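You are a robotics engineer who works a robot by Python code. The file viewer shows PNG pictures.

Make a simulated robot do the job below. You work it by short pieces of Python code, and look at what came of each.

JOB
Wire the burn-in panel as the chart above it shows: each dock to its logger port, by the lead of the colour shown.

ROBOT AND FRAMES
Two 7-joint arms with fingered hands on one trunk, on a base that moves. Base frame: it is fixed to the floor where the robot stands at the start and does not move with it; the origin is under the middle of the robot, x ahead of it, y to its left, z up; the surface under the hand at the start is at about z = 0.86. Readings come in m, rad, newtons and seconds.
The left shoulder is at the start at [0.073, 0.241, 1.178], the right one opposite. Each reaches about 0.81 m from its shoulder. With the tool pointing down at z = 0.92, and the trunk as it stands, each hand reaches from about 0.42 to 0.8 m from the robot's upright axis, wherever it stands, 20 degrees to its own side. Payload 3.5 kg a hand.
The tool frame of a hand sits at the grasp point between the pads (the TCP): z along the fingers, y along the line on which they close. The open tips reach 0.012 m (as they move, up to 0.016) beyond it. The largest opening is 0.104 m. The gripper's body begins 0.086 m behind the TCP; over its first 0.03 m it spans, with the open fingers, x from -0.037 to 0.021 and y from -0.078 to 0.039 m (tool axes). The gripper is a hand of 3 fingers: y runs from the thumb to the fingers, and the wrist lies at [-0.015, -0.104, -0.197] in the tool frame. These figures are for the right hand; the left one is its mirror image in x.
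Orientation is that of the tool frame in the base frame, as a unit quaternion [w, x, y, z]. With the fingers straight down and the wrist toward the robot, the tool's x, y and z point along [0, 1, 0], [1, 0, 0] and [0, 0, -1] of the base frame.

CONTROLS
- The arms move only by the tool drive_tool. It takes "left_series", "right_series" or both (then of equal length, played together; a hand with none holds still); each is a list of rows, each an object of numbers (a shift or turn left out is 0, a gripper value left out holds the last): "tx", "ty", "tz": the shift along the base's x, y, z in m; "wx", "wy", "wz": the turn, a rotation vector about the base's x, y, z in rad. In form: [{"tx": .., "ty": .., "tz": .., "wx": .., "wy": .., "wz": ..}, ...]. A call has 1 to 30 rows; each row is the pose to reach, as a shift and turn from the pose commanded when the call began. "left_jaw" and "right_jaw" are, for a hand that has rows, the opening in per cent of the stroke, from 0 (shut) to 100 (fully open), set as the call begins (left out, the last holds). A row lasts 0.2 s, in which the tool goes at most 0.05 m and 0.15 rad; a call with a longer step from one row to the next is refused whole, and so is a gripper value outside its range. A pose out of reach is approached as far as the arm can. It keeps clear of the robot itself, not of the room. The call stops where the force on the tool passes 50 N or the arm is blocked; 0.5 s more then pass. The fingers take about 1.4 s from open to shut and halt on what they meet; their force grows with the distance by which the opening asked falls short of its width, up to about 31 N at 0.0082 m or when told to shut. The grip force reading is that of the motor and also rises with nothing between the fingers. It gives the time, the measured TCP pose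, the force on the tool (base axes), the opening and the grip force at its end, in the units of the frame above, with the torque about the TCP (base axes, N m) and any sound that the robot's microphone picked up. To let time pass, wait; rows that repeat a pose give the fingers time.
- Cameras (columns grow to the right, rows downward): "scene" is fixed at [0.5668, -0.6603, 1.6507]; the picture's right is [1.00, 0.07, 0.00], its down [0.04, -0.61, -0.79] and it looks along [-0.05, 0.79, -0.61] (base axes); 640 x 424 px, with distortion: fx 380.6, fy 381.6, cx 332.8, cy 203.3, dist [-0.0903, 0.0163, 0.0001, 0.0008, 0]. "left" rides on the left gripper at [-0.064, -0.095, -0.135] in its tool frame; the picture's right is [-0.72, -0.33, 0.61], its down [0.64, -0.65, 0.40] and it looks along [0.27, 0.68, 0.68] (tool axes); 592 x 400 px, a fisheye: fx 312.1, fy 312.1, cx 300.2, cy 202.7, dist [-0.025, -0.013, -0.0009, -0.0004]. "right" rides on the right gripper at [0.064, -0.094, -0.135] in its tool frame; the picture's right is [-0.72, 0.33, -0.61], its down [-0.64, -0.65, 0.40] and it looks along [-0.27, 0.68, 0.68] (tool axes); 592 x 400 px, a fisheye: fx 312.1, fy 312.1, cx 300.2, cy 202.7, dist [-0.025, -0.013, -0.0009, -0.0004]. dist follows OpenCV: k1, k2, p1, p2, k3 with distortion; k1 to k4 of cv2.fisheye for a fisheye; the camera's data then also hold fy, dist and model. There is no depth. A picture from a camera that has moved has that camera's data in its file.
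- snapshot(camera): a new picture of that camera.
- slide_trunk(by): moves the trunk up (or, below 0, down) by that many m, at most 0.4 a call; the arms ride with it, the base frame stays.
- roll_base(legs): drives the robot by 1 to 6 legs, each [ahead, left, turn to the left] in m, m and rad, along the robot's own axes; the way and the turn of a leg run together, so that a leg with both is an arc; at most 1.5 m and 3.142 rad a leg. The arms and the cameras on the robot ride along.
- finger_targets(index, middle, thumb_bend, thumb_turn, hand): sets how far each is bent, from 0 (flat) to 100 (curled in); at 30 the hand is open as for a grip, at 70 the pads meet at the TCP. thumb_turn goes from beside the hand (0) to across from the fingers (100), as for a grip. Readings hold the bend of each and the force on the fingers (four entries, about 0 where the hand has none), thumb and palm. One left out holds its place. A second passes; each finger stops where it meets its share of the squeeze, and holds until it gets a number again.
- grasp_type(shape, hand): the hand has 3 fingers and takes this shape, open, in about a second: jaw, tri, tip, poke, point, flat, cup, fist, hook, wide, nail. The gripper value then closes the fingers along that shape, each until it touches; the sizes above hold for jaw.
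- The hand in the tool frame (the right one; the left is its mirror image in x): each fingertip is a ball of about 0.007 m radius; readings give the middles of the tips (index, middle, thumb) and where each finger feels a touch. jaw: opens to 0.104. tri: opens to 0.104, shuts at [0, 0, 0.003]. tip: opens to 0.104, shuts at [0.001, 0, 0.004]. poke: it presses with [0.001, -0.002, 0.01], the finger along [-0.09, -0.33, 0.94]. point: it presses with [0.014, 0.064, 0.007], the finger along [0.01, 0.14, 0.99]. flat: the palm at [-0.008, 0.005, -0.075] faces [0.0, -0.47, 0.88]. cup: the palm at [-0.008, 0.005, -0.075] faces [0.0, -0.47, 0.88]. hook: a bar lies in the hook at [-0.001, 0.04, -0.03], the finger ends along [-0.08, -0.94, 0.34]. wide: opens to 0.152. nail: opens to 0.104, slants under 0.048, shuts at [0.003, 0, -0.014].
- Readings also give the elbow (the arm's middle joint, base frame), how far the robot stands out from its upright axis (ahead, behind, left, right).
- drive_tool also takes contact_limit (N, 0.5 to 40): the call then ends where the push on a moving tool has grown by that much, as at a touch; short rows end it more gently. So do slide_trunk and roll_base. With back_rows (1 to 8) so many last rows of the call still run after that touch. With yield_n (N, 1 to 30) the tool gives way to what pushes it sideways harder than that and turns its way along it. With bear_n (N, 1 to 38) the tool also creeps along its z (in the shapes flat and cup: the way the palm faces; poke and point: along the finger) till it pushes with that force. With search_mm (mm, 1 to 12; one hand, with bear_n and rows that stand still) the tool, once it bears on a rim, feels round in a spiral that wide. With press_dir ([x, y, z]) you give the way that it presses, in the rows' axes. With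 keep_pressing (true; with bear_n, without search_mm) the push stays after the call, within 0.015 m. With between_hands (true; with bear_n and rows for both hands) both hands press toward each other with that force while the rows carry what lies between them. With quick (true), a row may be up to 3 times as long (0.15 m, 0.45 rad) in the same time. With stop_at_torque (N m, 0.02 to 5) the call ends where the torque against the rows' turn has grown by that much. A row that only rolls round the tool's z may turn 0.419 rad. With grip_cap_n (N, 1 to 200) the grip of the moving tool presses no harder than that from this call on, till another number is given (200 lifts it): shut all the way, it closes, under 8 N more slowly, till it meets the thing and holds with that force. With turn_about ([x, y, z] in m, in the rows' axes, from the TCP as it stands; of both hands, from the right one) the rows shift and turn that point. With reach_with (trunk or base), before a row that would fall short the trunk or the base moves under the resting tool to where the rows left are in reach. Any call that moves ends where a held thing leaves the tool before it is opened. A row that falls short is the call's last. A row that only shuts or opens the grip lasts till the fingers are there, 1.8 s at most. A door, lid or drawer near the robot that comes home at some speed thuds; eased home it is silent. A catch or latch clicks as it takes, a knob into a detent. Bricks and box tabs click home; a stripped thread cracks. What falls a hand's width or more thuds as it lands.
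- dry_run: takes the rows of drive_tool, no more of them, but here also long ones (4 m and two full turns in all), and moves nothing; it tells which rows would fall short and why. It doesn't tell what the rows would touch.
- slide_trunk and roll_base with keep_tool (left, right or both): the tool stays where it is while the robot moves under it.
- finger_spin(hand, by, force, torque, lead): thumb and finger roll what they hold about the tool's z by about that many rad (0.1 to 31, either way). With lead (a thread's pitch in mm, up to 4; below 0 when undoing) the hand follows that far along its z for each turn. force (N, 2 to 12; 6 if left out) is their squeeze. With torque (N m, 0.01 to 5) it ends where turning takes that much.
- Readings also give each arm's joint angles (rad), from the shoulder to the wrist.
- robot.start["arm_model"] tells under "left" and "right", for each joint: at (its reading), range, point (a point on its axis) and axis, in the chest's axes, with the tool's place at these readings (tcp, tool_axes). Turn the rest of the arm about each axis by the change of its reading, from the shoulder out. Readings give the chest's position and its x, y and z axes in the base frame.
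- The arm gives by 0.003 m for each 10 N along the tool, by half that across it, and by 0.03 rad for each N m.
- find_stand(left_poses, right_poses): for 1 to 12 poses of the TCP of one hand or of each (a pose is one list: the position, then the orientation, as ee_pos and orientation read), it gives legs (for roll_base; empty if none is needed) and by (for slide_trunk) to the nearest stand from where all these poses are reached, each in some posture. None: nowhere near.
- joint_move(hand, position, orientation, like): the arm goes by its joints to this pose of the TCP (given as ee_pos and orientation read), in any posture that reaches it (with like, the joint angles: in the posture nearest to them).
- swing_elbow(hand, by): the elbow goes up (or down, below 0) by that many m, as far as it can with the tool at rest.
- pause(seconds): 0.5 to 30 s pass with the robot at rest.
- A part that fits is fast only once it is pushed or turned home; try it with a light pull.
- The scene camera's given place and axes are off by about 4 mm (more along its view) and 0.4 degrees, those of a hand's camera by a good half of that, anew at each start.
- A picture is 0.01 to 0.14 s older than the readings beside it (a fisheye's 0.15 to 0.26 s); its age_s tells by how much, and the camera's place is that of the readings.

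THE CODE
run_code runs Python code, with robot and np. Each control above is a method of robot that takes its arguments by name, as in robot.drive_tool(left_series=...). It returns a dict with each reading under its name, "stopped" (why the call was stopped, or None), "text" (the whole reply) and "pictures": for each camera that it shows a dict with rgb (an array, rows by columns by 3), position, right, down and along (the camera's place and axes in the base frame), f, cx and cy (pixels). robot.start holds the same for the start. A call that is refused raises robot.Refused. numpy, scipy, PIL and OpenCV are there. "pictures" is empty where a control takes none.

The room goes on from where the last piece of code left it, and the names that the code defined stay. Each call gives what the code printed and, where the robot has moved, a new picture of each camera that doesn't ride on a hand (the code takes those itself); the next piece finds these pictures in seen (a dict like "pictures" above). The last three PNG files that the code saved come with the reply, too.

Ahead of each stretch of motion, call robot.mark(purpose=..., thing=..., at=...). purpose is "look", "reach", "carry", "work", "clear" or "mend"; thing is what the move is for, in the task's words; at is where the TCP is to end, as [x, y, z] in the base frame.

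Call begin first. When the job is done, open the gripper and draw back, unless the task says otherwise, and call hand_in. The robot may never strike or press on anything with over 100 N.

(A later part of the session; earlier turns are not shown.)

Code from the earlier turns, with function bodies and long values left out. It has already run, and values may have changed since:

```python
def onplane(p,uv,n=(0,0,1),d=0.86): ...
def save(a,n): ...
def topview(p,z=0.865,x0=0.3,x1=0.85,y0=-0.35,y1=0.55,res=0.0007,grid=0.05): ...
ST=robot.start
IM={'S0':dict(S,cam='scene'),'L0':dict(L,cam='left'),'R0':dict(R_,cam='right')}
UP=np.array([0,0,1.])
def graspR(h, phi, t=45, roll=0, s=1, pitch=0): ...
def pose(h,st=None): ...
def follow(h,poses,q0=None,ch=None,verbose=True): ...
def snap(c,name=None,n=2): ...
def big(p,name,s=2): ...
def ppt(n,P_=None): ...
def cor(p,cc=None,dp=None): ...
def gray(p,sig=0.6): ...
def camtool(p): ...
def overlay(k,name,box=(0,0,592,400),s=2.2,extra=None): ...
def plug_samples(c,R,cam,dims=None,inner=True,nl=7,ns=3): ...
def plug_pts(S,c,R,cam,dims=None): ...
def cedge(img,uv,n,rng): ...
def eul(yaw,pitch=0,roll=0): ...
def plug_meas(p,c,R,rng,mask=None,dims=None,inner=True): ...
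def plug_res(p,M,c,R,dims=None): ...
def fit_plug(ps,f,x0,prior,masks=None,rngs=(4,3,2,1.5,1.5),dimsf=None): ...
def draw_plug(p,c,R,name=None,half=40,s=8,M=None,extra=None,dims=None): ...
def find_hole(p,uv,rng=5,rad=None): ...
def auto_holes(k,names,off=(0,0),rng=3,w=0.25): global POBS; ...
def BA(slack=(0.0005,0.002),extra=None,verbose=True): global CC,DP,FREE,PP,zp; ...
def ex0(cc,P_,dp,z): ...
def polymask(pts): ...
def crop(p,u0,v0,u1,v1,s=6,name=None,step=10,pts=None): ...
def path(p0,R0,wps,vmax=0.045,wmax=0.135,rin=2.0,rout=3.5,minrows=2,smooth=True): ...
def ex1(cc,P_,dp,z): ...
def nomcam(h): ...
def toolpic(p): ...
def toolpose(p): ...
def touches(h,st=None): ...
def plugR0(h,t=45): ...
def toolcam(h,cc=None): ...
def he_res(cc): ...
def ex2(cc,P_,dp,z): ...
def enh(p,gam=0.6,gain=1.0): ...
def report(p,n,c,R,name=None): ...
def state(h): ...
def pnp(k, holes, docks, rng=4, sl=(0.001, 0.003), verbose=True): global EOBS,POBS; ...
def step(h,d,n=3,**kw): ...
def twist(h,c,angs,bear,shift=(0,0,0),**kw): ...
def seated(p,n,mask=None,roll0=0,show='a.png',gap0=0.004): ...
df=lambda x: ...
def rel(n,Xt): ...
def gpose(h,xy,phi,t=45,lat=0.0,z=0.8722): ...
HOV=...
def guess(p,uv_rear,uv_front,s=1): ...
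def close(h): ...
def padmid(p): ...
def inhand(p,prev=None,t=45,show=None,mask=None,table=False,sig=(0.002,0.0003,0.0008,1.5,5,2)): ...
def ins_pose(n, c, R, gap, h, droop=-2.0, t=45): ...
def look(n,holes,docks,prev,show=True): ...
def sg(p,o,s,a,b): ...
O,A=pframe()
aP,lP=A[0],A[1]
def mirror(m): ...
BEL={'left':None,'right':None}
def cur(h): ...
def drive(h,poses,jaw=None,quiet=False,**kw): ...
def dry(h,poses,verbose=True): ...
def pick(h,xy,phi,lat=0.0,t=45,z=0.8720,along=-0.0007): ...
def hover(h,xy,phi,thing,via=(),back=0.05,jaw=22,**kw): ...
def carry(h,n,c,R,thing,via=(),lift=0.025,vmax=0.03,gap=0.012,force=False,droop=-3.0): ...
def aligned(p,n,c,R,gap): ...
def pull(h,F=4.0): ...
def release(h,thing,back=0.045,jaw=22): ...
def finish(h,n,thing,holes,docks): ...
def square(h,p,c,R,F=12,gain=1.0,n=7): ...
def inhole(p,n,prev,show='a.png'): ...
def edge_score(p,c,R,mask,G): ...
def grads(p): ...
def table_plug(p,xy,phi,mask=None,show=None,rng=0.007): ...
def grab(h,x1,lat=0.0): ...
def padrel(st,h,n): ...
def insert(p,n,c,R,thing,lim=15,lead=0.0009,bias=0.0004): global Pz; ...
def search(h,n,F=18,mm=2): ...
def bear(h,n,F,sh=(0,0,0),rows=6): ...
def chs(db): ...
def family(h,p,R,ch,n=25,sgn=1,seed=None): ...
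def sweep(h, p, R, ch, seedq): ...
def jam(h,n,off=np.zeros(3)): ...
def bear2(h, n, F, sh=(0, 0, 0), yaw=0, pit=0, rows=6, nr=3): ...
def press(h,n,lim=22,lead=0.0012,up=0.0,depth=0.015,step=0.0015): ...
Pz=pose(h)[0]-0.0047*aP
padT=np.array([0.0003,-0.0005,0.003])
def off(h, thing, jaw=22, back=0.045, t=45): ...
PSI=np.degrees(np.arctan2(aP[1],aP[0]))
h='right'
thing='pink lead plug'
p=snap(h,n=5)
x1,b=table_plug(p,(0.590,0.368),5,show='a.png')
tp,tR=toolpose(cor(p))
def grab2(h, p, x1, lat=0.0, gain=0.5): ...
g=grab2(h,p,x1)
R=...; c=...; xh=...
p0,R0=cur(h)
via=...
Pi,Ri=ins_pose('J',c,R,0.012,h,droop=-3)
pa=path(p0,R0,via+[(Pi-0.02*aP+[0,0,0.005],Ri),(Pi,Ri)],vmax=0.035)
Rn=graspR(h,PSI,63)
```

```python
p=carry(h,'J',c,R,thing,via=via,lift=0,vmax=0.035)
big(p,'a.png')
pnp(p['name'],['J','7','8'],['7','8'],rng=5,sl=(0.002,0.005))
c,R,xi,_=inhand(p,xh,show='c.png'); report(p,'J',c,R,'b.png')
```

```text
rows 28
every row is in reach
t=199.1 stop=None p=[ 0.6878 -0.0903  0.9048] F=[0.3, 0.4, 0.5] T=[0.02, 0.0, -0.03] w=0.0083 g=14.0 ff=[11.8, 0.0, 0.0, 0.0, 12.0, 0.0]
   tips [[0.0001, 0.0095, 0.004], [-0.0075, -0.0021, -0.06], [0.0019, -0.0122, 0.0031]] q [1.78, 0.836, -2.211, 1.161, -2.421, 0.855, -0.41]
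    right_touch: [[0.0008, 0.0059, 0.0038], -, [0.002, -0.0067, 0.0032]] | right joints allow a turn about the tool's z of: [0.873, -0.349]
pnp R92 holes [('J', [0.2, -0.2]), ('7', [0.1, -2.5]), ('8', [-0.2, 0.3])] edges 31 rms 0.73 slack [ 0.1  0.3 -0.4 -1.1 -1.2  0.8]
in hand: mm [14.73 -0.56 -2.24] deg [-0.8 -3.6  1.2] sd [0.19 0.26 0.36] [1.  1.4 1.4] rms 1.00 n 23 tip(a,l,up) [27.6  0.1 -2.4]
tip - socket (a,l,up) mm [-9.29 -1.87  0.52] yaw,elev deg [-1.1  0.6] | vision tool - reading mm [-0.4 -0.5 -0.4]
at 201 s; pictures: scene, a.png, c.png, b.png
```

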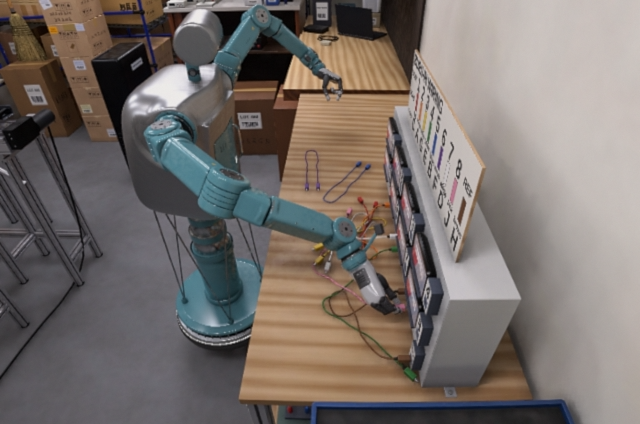

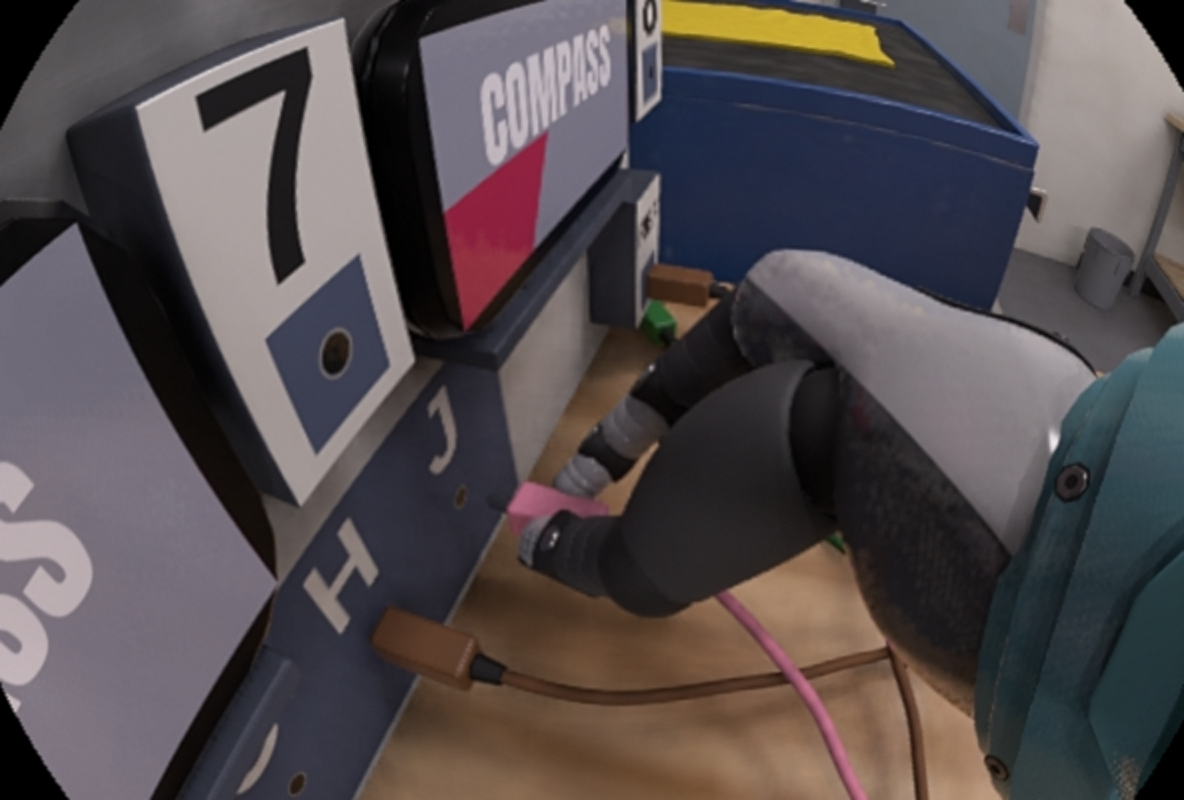

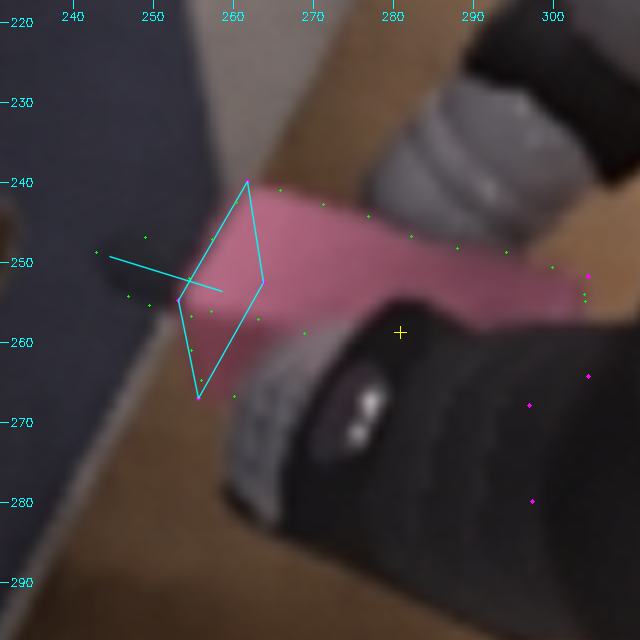

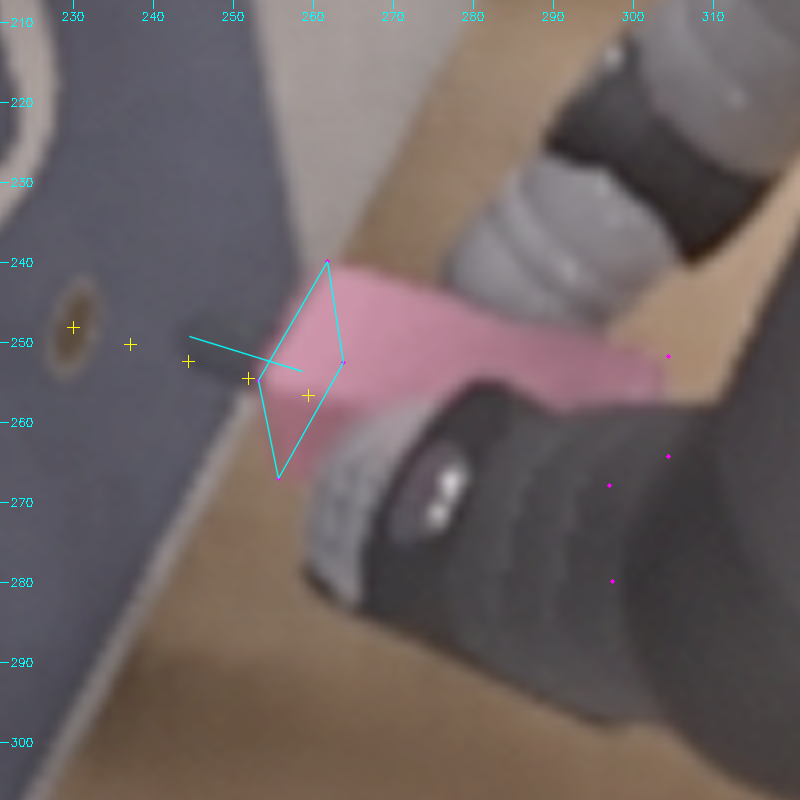

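```python
INS={}
def insert2(p,n,c,R,thing,lim=17,lead=0.0012,bias=0.0004,up=0.0004):
    global Pz
    h=p['cam']; hs=1 if h=='right' else -1
    tp,tR=toolpose(cor(p)); p0,R0=cur(h); INS['e']=tp-p0; INS['dR']=tR@R0.T
    Pa,Ra=aligned(p,n,c,R,0.003); Pa=Pa+hs*bias*lP; Pz=Pa+0.003*aP+(pose(h)[0]-p0)
    robot.mark(purpose='work',thing=thing,at=(Pz+0.0095*aP).tolist())
    side=hs*lead*lP+up*UP
    pa=path(p0,R0,[(Pa,Ra)],vmax=0.003,wmax=0.02,rin=0,rout=0)+[(Pa+aP*0.002*i+side*np.clip((i-2)/3,0,1),Ra) for i in range(1,14)]
    r=drive(h,pa,contact_limit=lim); d=(pose(h)[0]-Pz)@A.T; ok='snap' in r['text']
    Fa=-(np.array(ST[h+'_contact_force'])@aP)
    INS['cmd']=(Pa+side+aP*(0.003+d[0]+0.00033*max(Fa,0)),Ra) if r['stopped'] else pa[-1]
    print('depth,l,up mm',np.round(d*1e3,1),'pad',*padrel(ST,h,n),'SNAP' if ok else 'no snap'); jam(h,n); return ok,d
def behind(h,n,thing,holes,docks,opts=((64,0),(64,10),(60,0),(60,10),(56,0),(56,10),(52,0),(45,0)),up=-0.001):
    pc,Rc=INS['cmd']; BEL[h]=(pc,Rc)
    for t,roll in opts:
        Rn=graspR(h,PSI,t,roll); tgt=ppt(n)+np.array([-0.0425,0,up])@A-Rn@padT-INS['e']; Rk=INS['dR'].T@Rn
        pa=[(pc-0.002*aP,Rc)]+path(pc-0.002*aP,Rc,[(tgt,Rk)],vmax=0.009,wmax=0.12,rin=1,rout=2)
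        r=dry(h,pa+[(tgt+0.012*aP,Rk),(tgt+0.026*aP,Rk)],verbose=False)
        if 'every row' in r['text']: break
    else: print('no reach'); BEL[h]=None; return None
    print('t,roll',t,roll,'rows',len(pa))
    robot.mark(purpose='work',thing=thing,at=(tgt+0.010*aP).tolist())
    drive(h,pa,jaw=18)
    p=snap(h,n=3); pnp(p['name'],holes,docks,rng=5,sl=(0.002,0.005))
    x,b=seated(p,n,HOV[h],0,gap0=0.0045,show='a.png'); big(p,'b.png')
    tp,tR=toolpose(cor(p)); pv=A@(tp+tR@padT-ppt(n)); Rp=eul(*x[3:6]); rel_=np.r_[0,x[1],x[2]]-Rp[:,0]*(x[0]+0.033)
    print('pad by vision',np.round(pv*1e3,1),'relief',np.round(rel_*1e3,1))
    return p,x,pv,rel_
def shove(h,n,out,thing,lim=26,jaw=3,endl=0.0016,endup=0.0020):
    p,x,pv,rel_=out; hs=1 if h=='right' else -1; p0,R0=cur(h); m0=pose(h)[0]
    s0=np.array([rel_[0]-0.0025,0.5*rel_[1],rel_[2]+0.0018]); d0=(s0-pv)@A; side=np.array([0,hs*endl-s0[1],endup-s0[2]])@A
    pa=[(p0+d0*0.5,R0),(p0+d0,R0),(p0+d0,R0)]+[(p0+d0+aP*0.002*i+side*np.clip(i/4,0,1),R0) for i in range(1,15)]
    r=drive(h,pa,jaw=jaw,contact_limit=lim); ok='snap' in r['text']
    print('moved',np.round(A@(pose(h)[0]-m0)*1e3,1),'pad',*padrel(ST,h,n),'SNAP' if ok else 'no snap'); jam(h,n); return ok
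ok,d=insert2(p,'J',c,R,thing,lim=18)
if not ok:
    p=snap(h); pnp(p['name'],['8'],['7','8'],rng=4,sl=(0.002,0.005)); xx=xi.copy(); xx[0]-=0.001; out=inhole(p,'J',xx)
```

```text
t=205.3 stop=stopped in row 16 (right hand): the force on the tool changed by as much as was asked; the commanded pose now lies on the row's line, as far along as the tool got p=[ 0.7086 -0.0887  0.9053] F=[-5.0, 1.7, 1.7] T=[0.02, -0.01, -0.05] w=0.0072 g=30.9 ff=[28.8, 0.1, 0.0, 0.0, 30.6, 0.0]
   tips [[0.0001, 0.0095, 0.004], [-0.0079, -0.0021, -0.0591], [-0.0022, -0.0106, 0.0021]] q [1.744, 0.75, -2.192, 1.004, -2.332, 0.817, -0.52]
    right_touch: [[0.0002, 0.0069, 0.0041], -, [-0.002, -0.0063, 0.0016]] | right joints allow a turn about the tool's z of: [0.698, -0.524] | heard: snap | stopped in row 16 (right hand): the force on the tool changed by as much as was asked; the commanded pose now lies on the row's line, as far along as the tool got
depth,l,up mm [11.5 -1.5  0.7] pad [-14.3  -0.9   2.4] [-4.9  2.   1.7] SNAP
F [-4.9  2.   1.7] M at mouth [ 0.007 -0.01  -0.086]
at 205 s; pictures: scene
```

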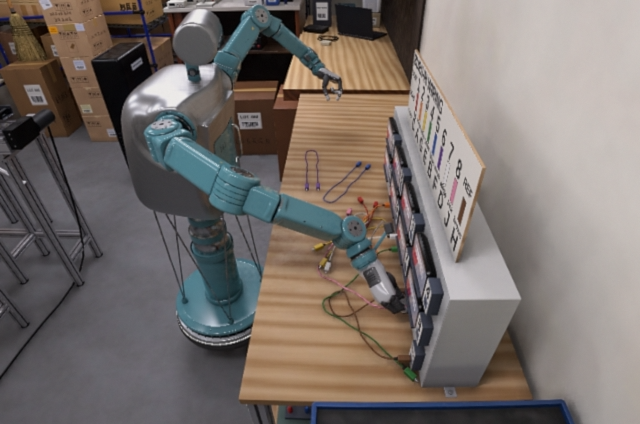

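```python
p=finish(h,'J',thing,['7','8','G'],['7','8'])
s=snap('scene',n=4); save(topview(cor(s),0.867,0.30,0.76,-0.3,0.55,0.00065),'c.png')
```

```text
pull: cmd 4.4 mm, moved 2.0 mm, force along 3.1 N None []
t=208.3 stop=None p=[ 0.6765 -0.0907  0.9373] F=[-0.1, 0.1, 0.1] T=[-0.01, 0.0, 0.02] w=0.0241 g=0.0 ff=[0.1, 0.0, 0.0, 0.0, 0.0, 0.1]
   tips [[-0.0003, 0.019, 0.0037], [-0.009, -0.004, -0.0485], [-0.0011, -0.0188, 0.0033]] q [1.876, 0.904, -2.203, 1.283, -2.403, 0.937, -0.494]
    right joints allow a turn about the tool's z of: [1.047, -0.524]
pnp R93 holes [('7', [-0.1, -0.6]), ('8', [-0.1, 0.2]), ('G', [0.3, -0.1])] edges 40 rms 0.60 slack [ 0.6  0.8  0.3  0.   0.6 -0. ]
seated J gap,l,up mm [ 1.25 -0.03  0.06] deg [ 2.1 -2.5 -4. ] sd [0.26 0.21 0.35] [1.1 1.8 0.9] rms 0.45
at 208 s; pictures: scene, a.png, b.png, c.png
```

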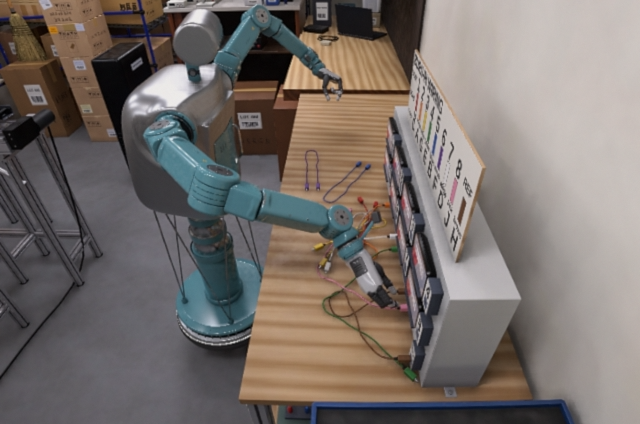

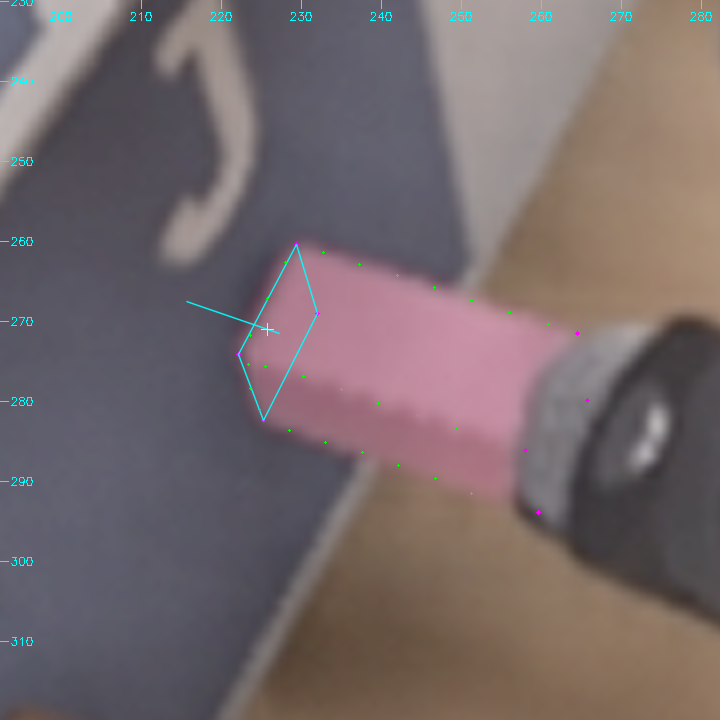

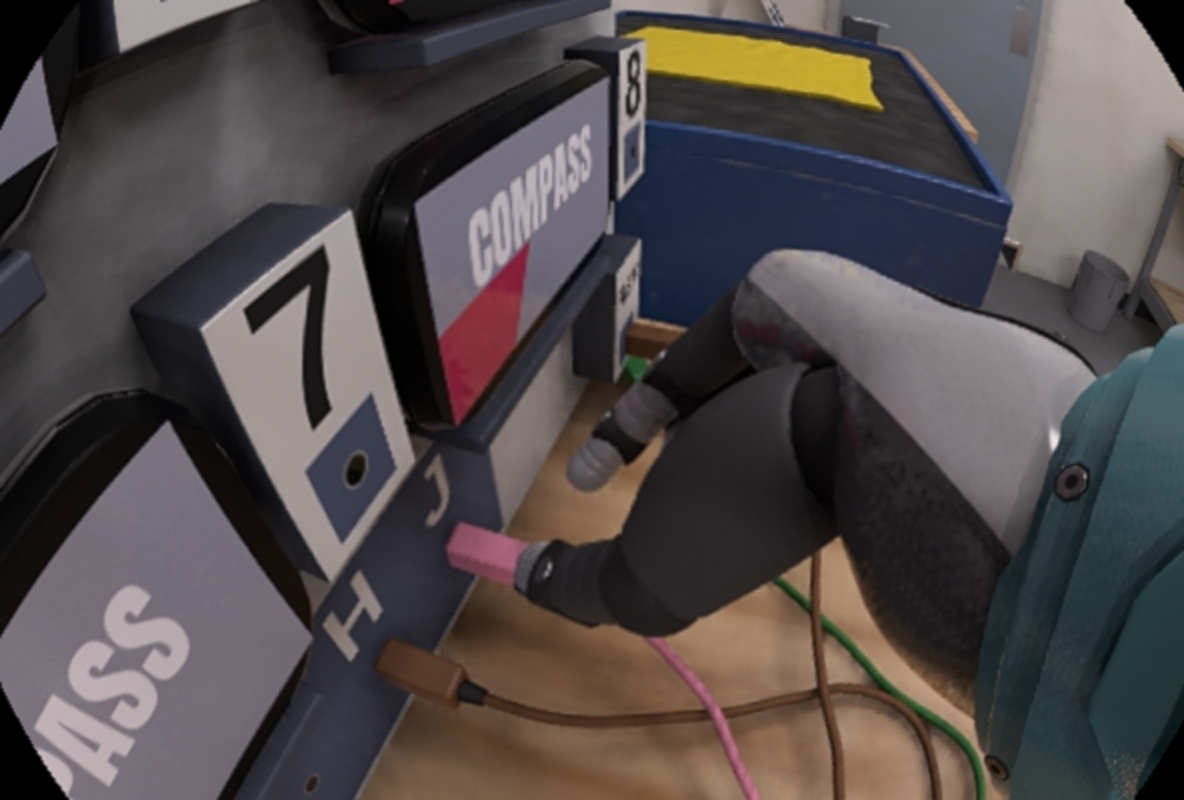

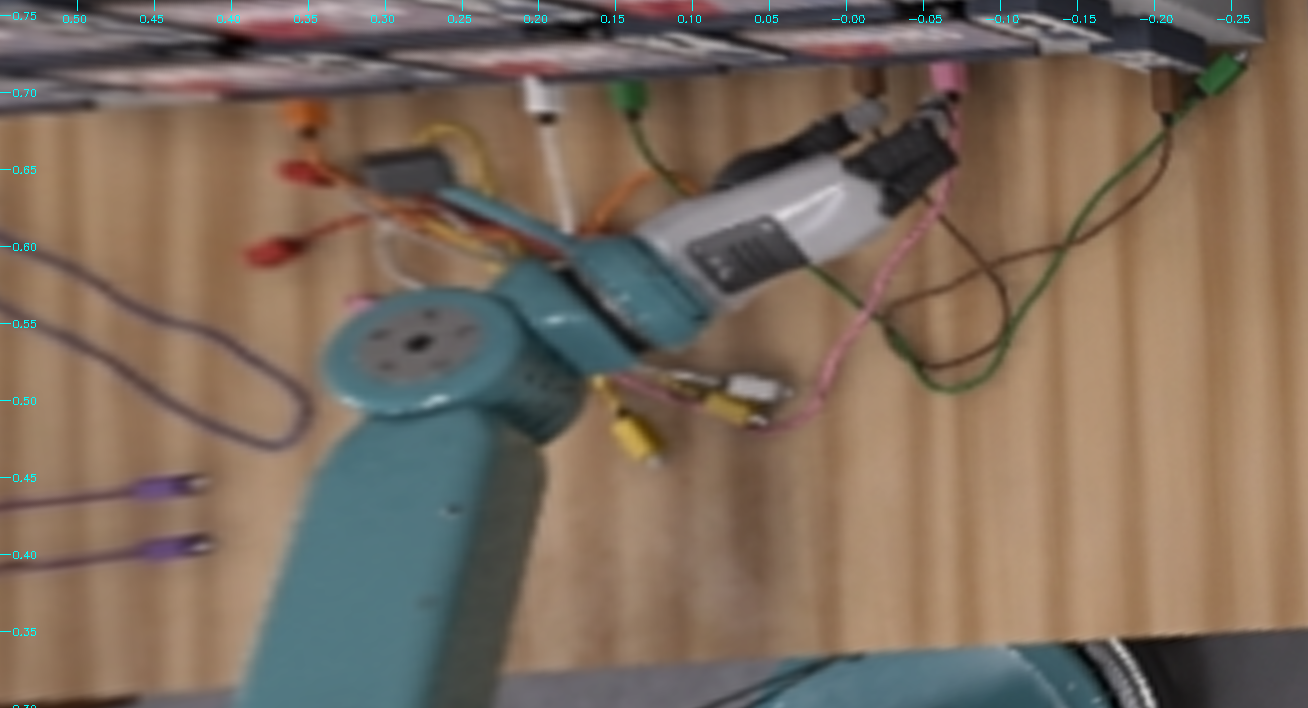

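```python
phi=-25; Rg=graspR(h,phi); thT=np.array(ST[h+'_fingertips'][2])
hook=np.array([0.578,-0.115,0.8685]); G=hook-Rg@thT; Hv=G-0.045*Rg[:,2]; p0,R0=cur(h)
pa=path(p0,R0,[(np.array([0.62,-0.105,0.935]),graspR(h,-10)),(Hv,Rg)],vmax=0.035)
drag=[(np.array([x,y,0.8685])-graspR(h,f)@thT,graspR(h,f)) for x,y,f in((0.555,-0.165,-22),(0.505,-0.21,-15),(0.455,-0.22,-10))]
r=dry(h,pa+[(G,Rg)]+drag)
if 'every row' in r['text']:
    robot.mark(purpose='mend',thing='green lead cord',at=G.tolist()); drive(h,pa)
    p=snap(h,n=3); pnp(p['name'],['8'],['8','R'] if False else ['8'],rng=6,sl=(0.002,0.005)); big(p,'a.png')
    save(topview(cor(p),0.864,0.48,0.76,-0.30,0.02,0.0003),'b.png')
```

```text
every row is in reach
t=210.2 stop=None p=[ 0.5392 -0.1168  0.9044] F=[0.7, -0.2, -1.1] T=[-0.03, -0.02, 0.0] w=0.0241 g=0.0 ff=[0.0, 0.0, 0.1, 0.1, 0.1, 0.0]
   tips [[-0.0003, 0.019, 0.0037], [-0.0083, -0.0035, -0.0469], [-0.0011, -0.0188, 0.0033]] q [1.859, 1.084, -2.239, 1.712, -2.498, 1.482, 0.073]
    right joints allow a turn about the tool's z of: [3.316, -0.524]
pnp R95 holes [('8', [-0.3, 0.3])] edges 19 rms 0.54 slack [ 0.   0.2 -1.3 -0.3 -4.5 -1.4]
at 210 s; pictures: scene, a.png, b.png
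```

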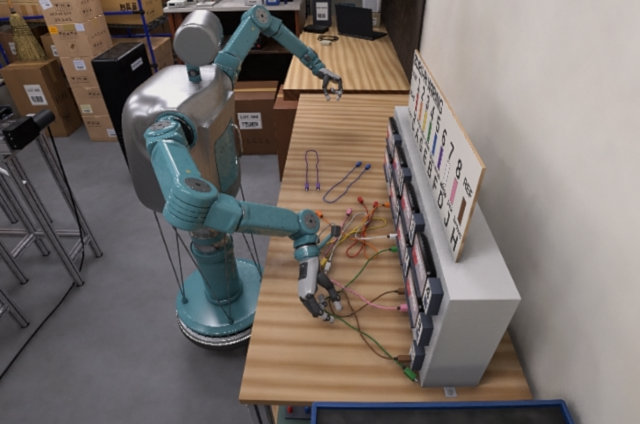

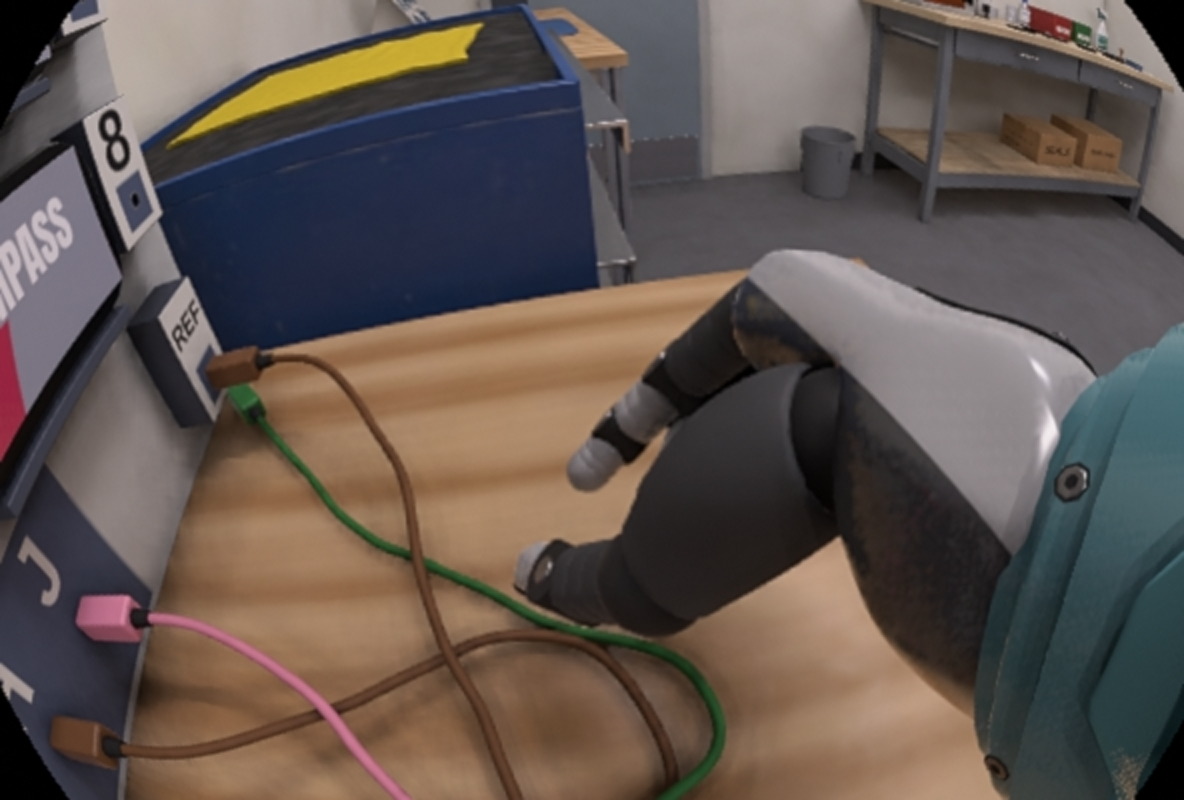

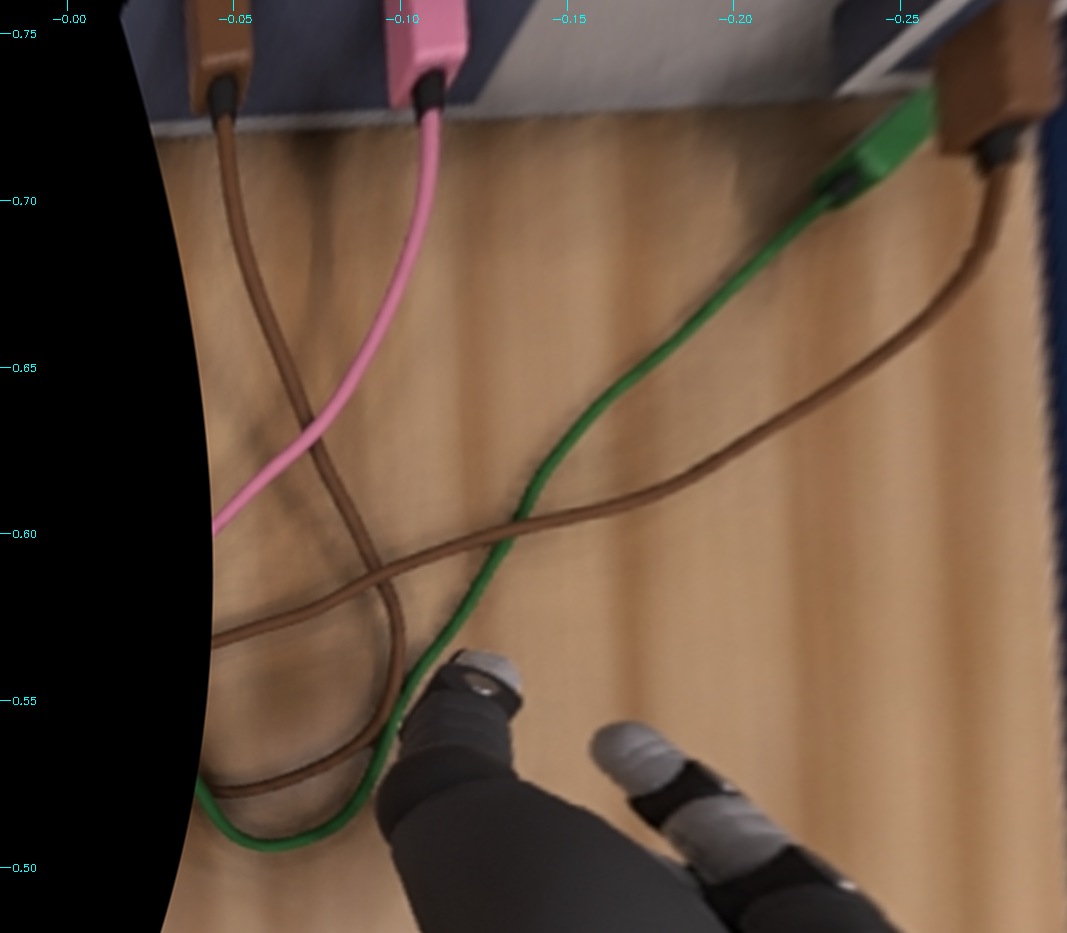

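```python
hook=np.array([0.581,-0.1075,0.8695]); G=hook-Rg@thT; p0,R0=cur(h)
pa=path(p0,R0,[(G+[-0.004,0,0.014],Rg),(G+[0,0,0.004],Rg)],vmax=0.006,rin=0,rout=0)+[(G+[0,0,0.001],Rg),(G-[0,0,0.001],Rg),(G-[0,0,0.003],Rg)]
drive(h,pa,contact_limit=2.0); BEL[h]=None
p=snap(h); crop(p,170,190,370,370,5,'a.png'); print('thumb tip',(pose(h)[0]+pose(h)[1]@np.array(ST[h+'_fingertips'][2])).round(4))
```

```text
t=213.4 stop=stopped in row 11 (right hand): the force on the tool changed by as much as was asked; the commanded pose now lies on the row's line, as far along as the tool got p=[ 0.5712 -0.1239  0.872 ] F=[0.0, -0.3, 0.3] T=[0.02, 0.0, -0.01] w=0.0235 g=0.1 ff=[0.2, 0.0, 0.0, 0.1, 0.4, 0.1]
   tips [[-0.0003, 0.018, 0.0047], [-0.0083, -0.0035, -0.0469], [-0.0011, -0.0188, 0.0033]] q [1.744, 0.962, -2.215, 1.491, -2.471, 1.367, 0.077]
    right_touch: [-, -, [-0.0046, -0.0211, 0.0113]] | right joints allow a turn about the tool's z of: [3.665, -0.524] | stopped in row 11 (right hand): the force on the tool changed by as much as was asked; the commanded pose now lies on the row's line, as far along as the tool got
thumb tip [ 0.5806 -0.1075  0.869 ]
at 213 s; pictures: scene, a.png
```

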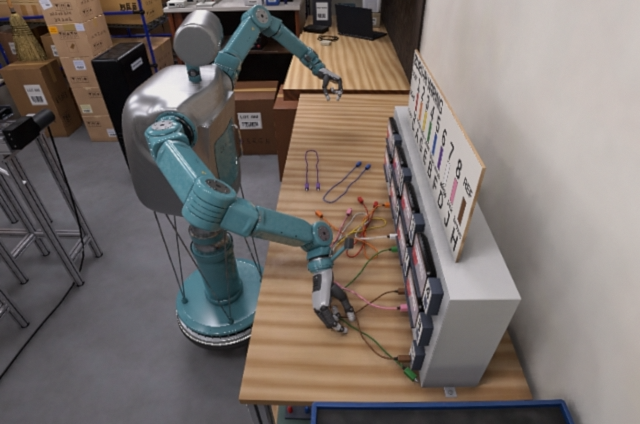

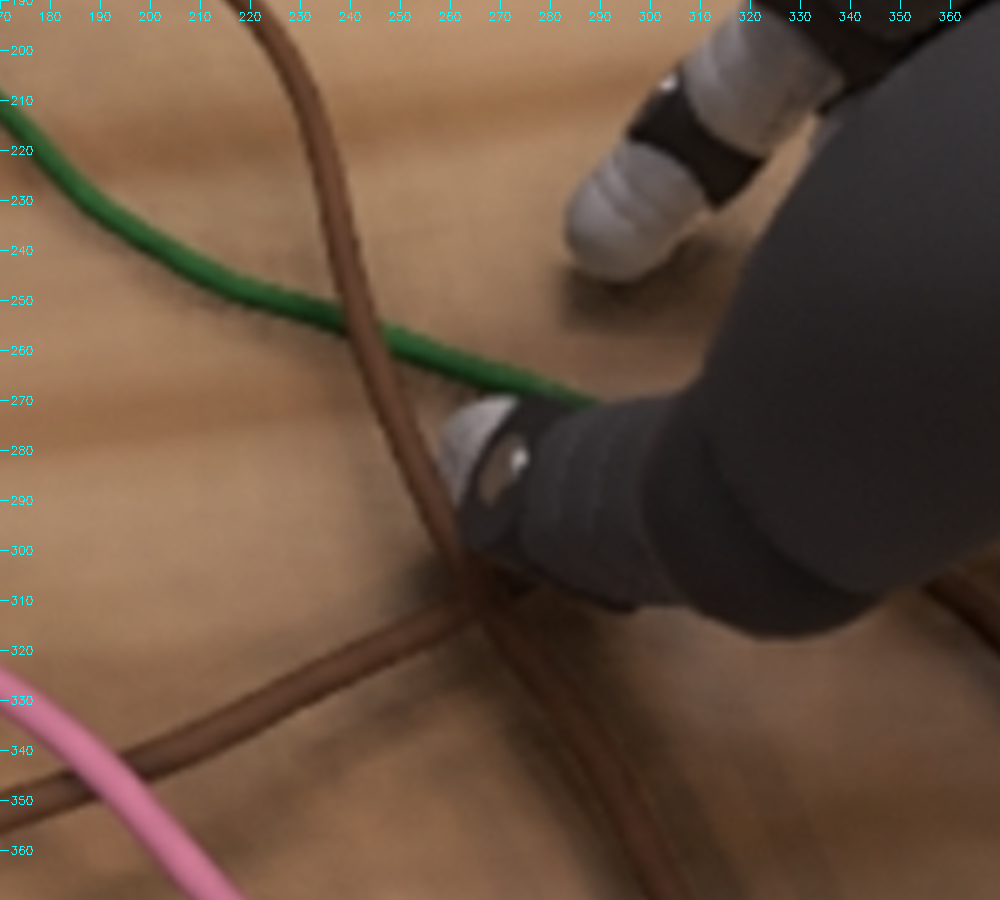

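```python
p0,R0=cur(h); z=(p0+R0@thT)[2]
drag=[(np.array([x,y,z])-graspR(h,f)@thT,graspR(h,f)) for x,y,f in((0.558,-0.16,-22),(0.515,-0.21,-15),(0.458,-0.222,-10))]
pa=path(p0,R0,drag,vmax=0.014,rin=2,rout=2); print(len(pa))
robot.mark(purpose='mend',thing='green lead cord',at=drag[-1][0].tolist())
drive(h,pa,bear_n=2.0,press_dir=[0,0,-1])
p=snap(h); big(p,'a.png')
s=snap('scene',n=4); save(topview(cor(s),0.867,0.30,0.76,-0.3,0.55,0.00065),'b.png')
```

```text
16
t=216.9 stop=None p=[ 0.4621 -0.2389  0.8726] F=[-0.6, -0.7, 0.6] T=[0.02, 0.02, 0.0] w=0.0229 g=0.0 ff=[0.0, 0.0, 0.1, 0.1, 1.0, 0.0]
   tips [[0.0, 0.0187, 0.0041], [-0.0083, -0.0035, -0.0469], [-0.0009, -0.017, 0.0019]] q [1.803, 1.559, -2.246, 1.693, -2.857, 0.948, -0.206]
    right_touch: [-, -, [-0.0055, -0.018, 0.0107]] | right hand out of reach, approached as far as the arm can: row 15 (row 15: joint 5 at its end (1 is at the shoulder); short by 0.008 m and 0.017 rad) | right joints allow a turn about the tool's z of: [5.76, 0.0]
at 217 s; pictures: scene, a.png, b.png
```

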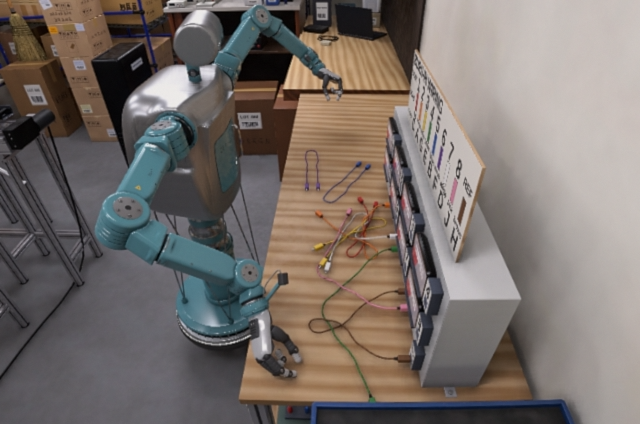

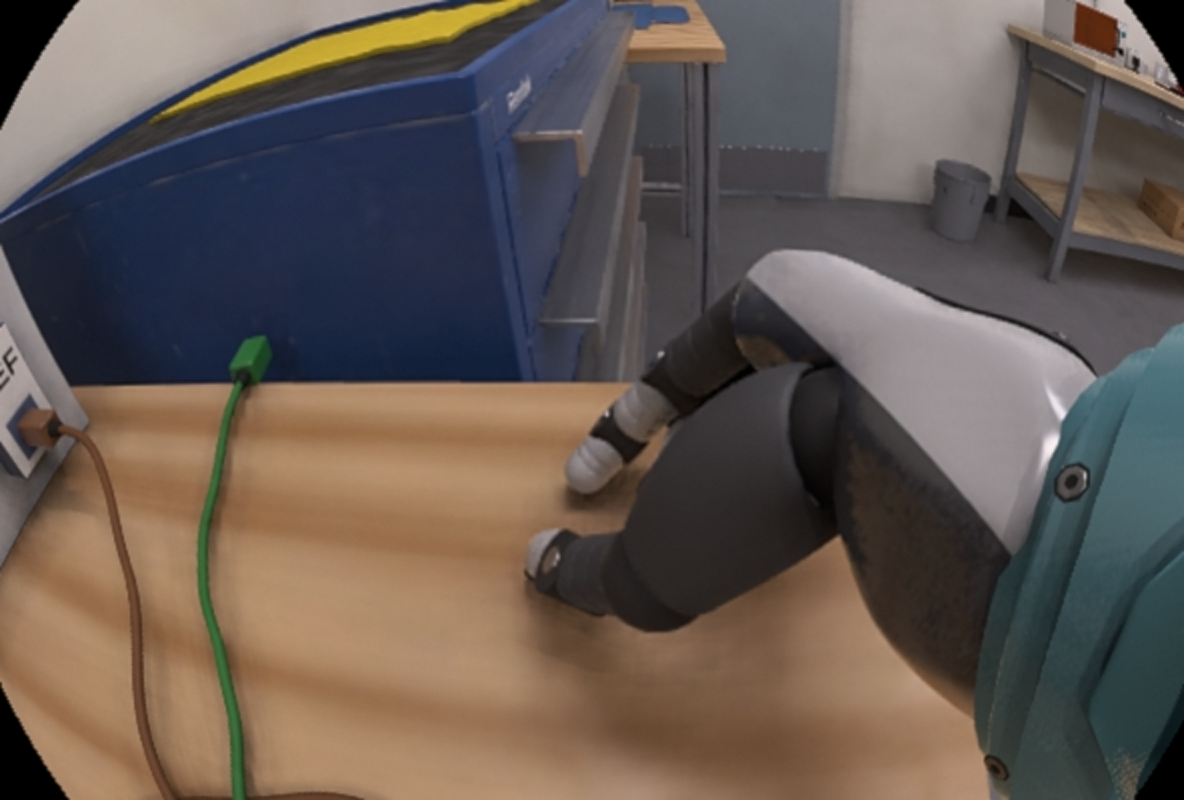

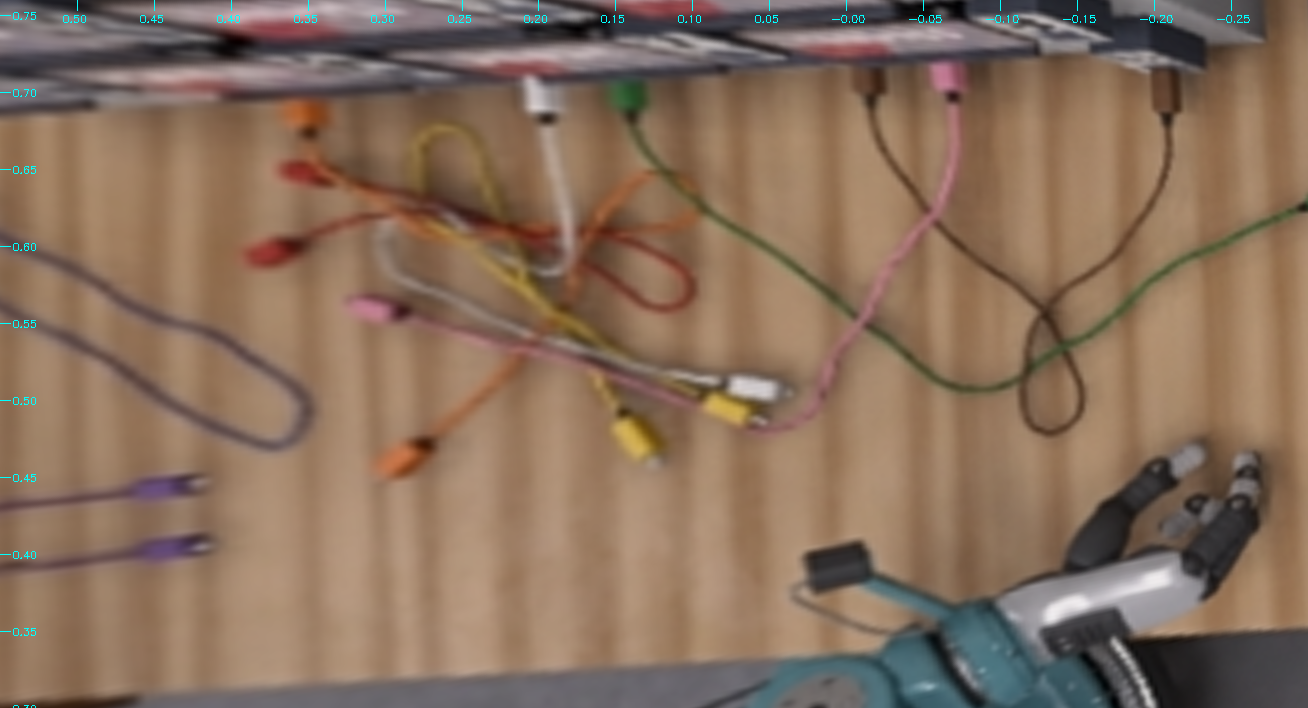

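```python
p=snap(h,n=5); pc=cor(p)
crop(p,90,150,170,230,12,'a.png')
print('edge',onplane(pc,np.array([[150,191.5],[250,190.8],[60,192.5],[300,191]]),d=0.861).round(4))
g=guess(p,(122.5,186),(128,172)); print(g)
xg,b=table_plug(p,g[0],g[1],show='b.png',rng=0.012)
s=snap('scene',n=4); crop(s,340,370,410,420,12,'c.png')
print('scene rear',onplane(cor(s),np.array([[370.5,396.5]]),d=0.867))
```

```text
edge [[ 0.5979 -0.3022  0.861 ]
 [ 0.5043 -0.3083  0.861 ]
 [ 0.7335 -0.2942  0.861 ]
 [ 0.465  -0.3107  0.861 ]]
(array([ 0.6325, -0.312 ]), np.float64(-70.19050484867891))
plug centre [ 0.6295 -0.3075] phi,roll,pitch [-73.7   7.4   1.7] score 0.77 rms 1.06 n 43
scene rear [ 0.6264 -0.2991  0.867 ]
at 217 s; pictures: a.png, b.png, c.png
```

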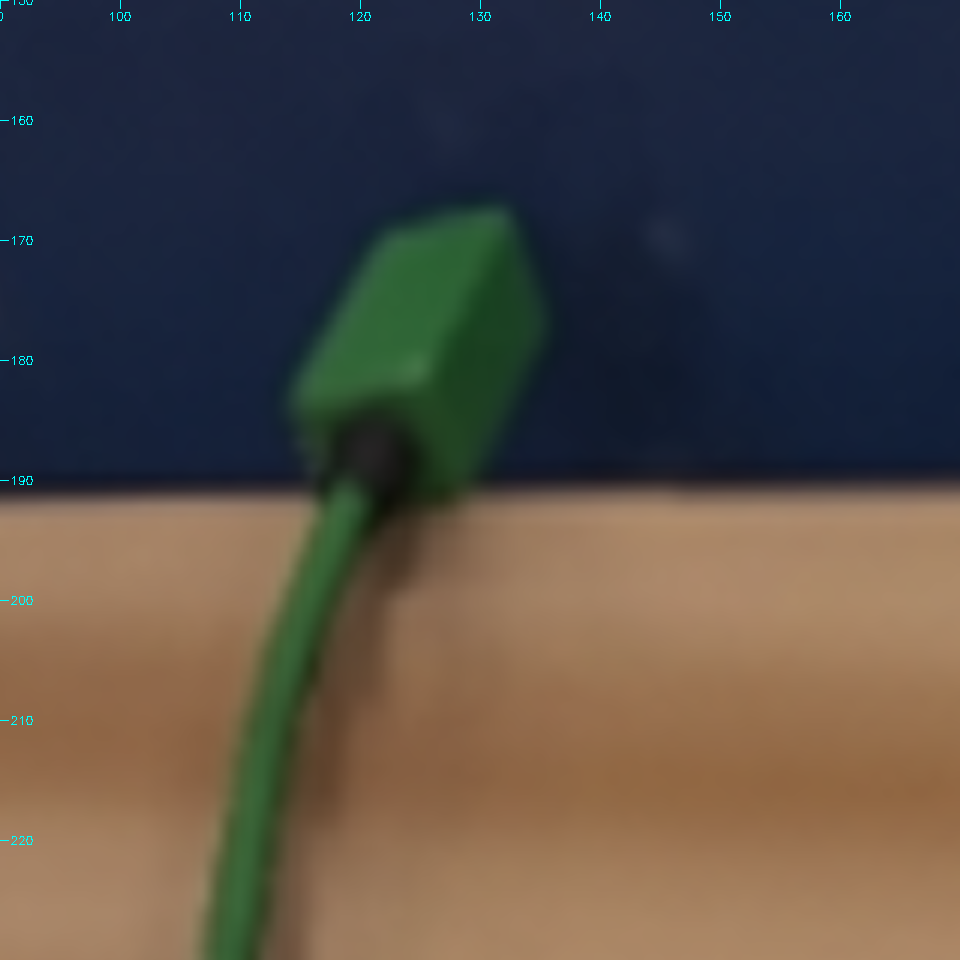

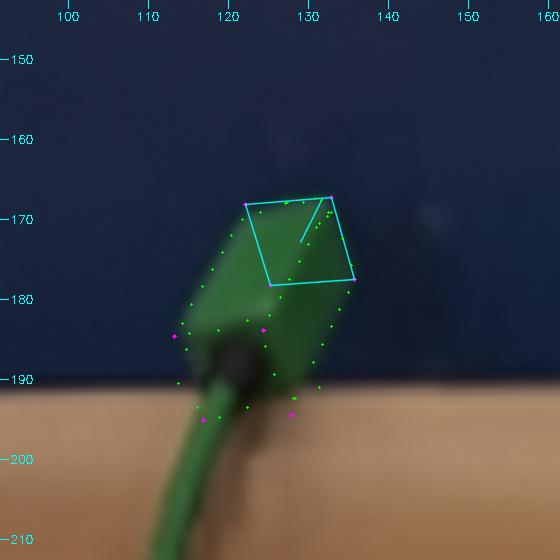

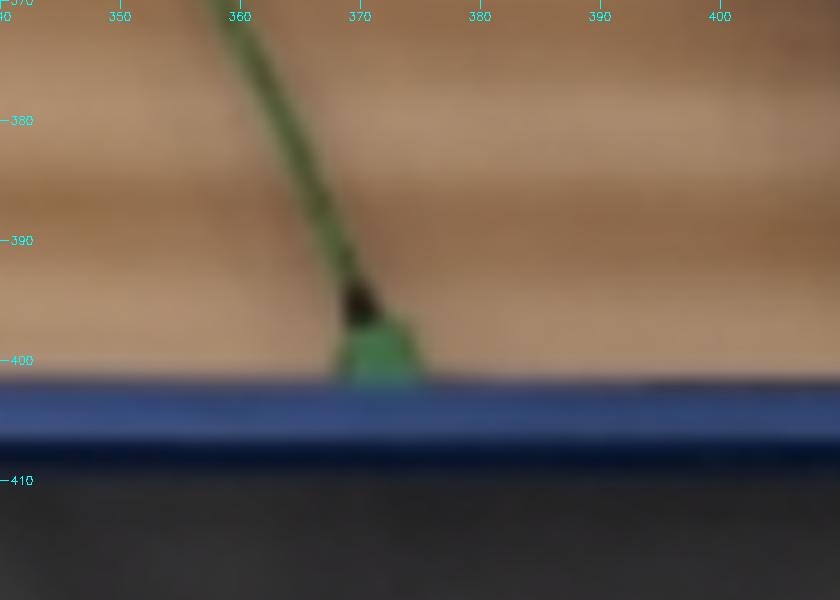

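```python
BEL[h]=None; p0,R0=cur(h)
tipT=np.array([0,0,0.0035])
for phi,t in ((10,12),(25,12),(0,20),(25,20)):
    Rg=graspR(h,phi,t); G=np.array([0.540,-0.072,0.869])-Rg@tipT; E_=np.array([0.40,-0.045,0.869])-Rg@tipT
    pa=path(p0,R0,[(p0+[0.003,0.003,0.02],R0),(np.array([0.505,-0.14,0.915]),graspR(h,phi*0.5-5,30)),(G+[0,0,0.022],Rg)],vmax=0.035)
    print(phi,t,len(pa)); dry(h,pa+[(G,Rg),(0.5*(G+E_),Rg),(E_,Rg)]); follow(h,pa+[(G,Rg),(0.5*(G+E_),Rg),(E_,Rg)])
```

```text
10 12 10
every row is in reach
  max err 0.0000 min margin 0.02 end q [ 1.3   1.5  -1.57  2.23 -2.49  1.53 -0.78] elbow [ 0.12  -0.116  1.155]
25 12 11
every row is in reach
  max err 0.0000 min margin 0.02 end q [ 1.12  1.61 -1.43  2.25 -2.57  1.29 -1.  ] elbow [ 0.091 -0.12   1.169]
0 20 10
every row is in reach
  max err 0.0000 min margin 0.02 end q [ 1.28  1.49 -1.6   2.26 -2.56  1.58 -0.5 ] elbow [ 0.123 -0.116  1.152]
25 20 10
every row is in reach
  max err 0.0000 min margin 0.02 end q [ 0.96  1.69 -1.36  2.29 -2.7   1.12 -0.83] elbow [ 0.074 -0.12   1.185]
at 217 s; pictures: scene
```

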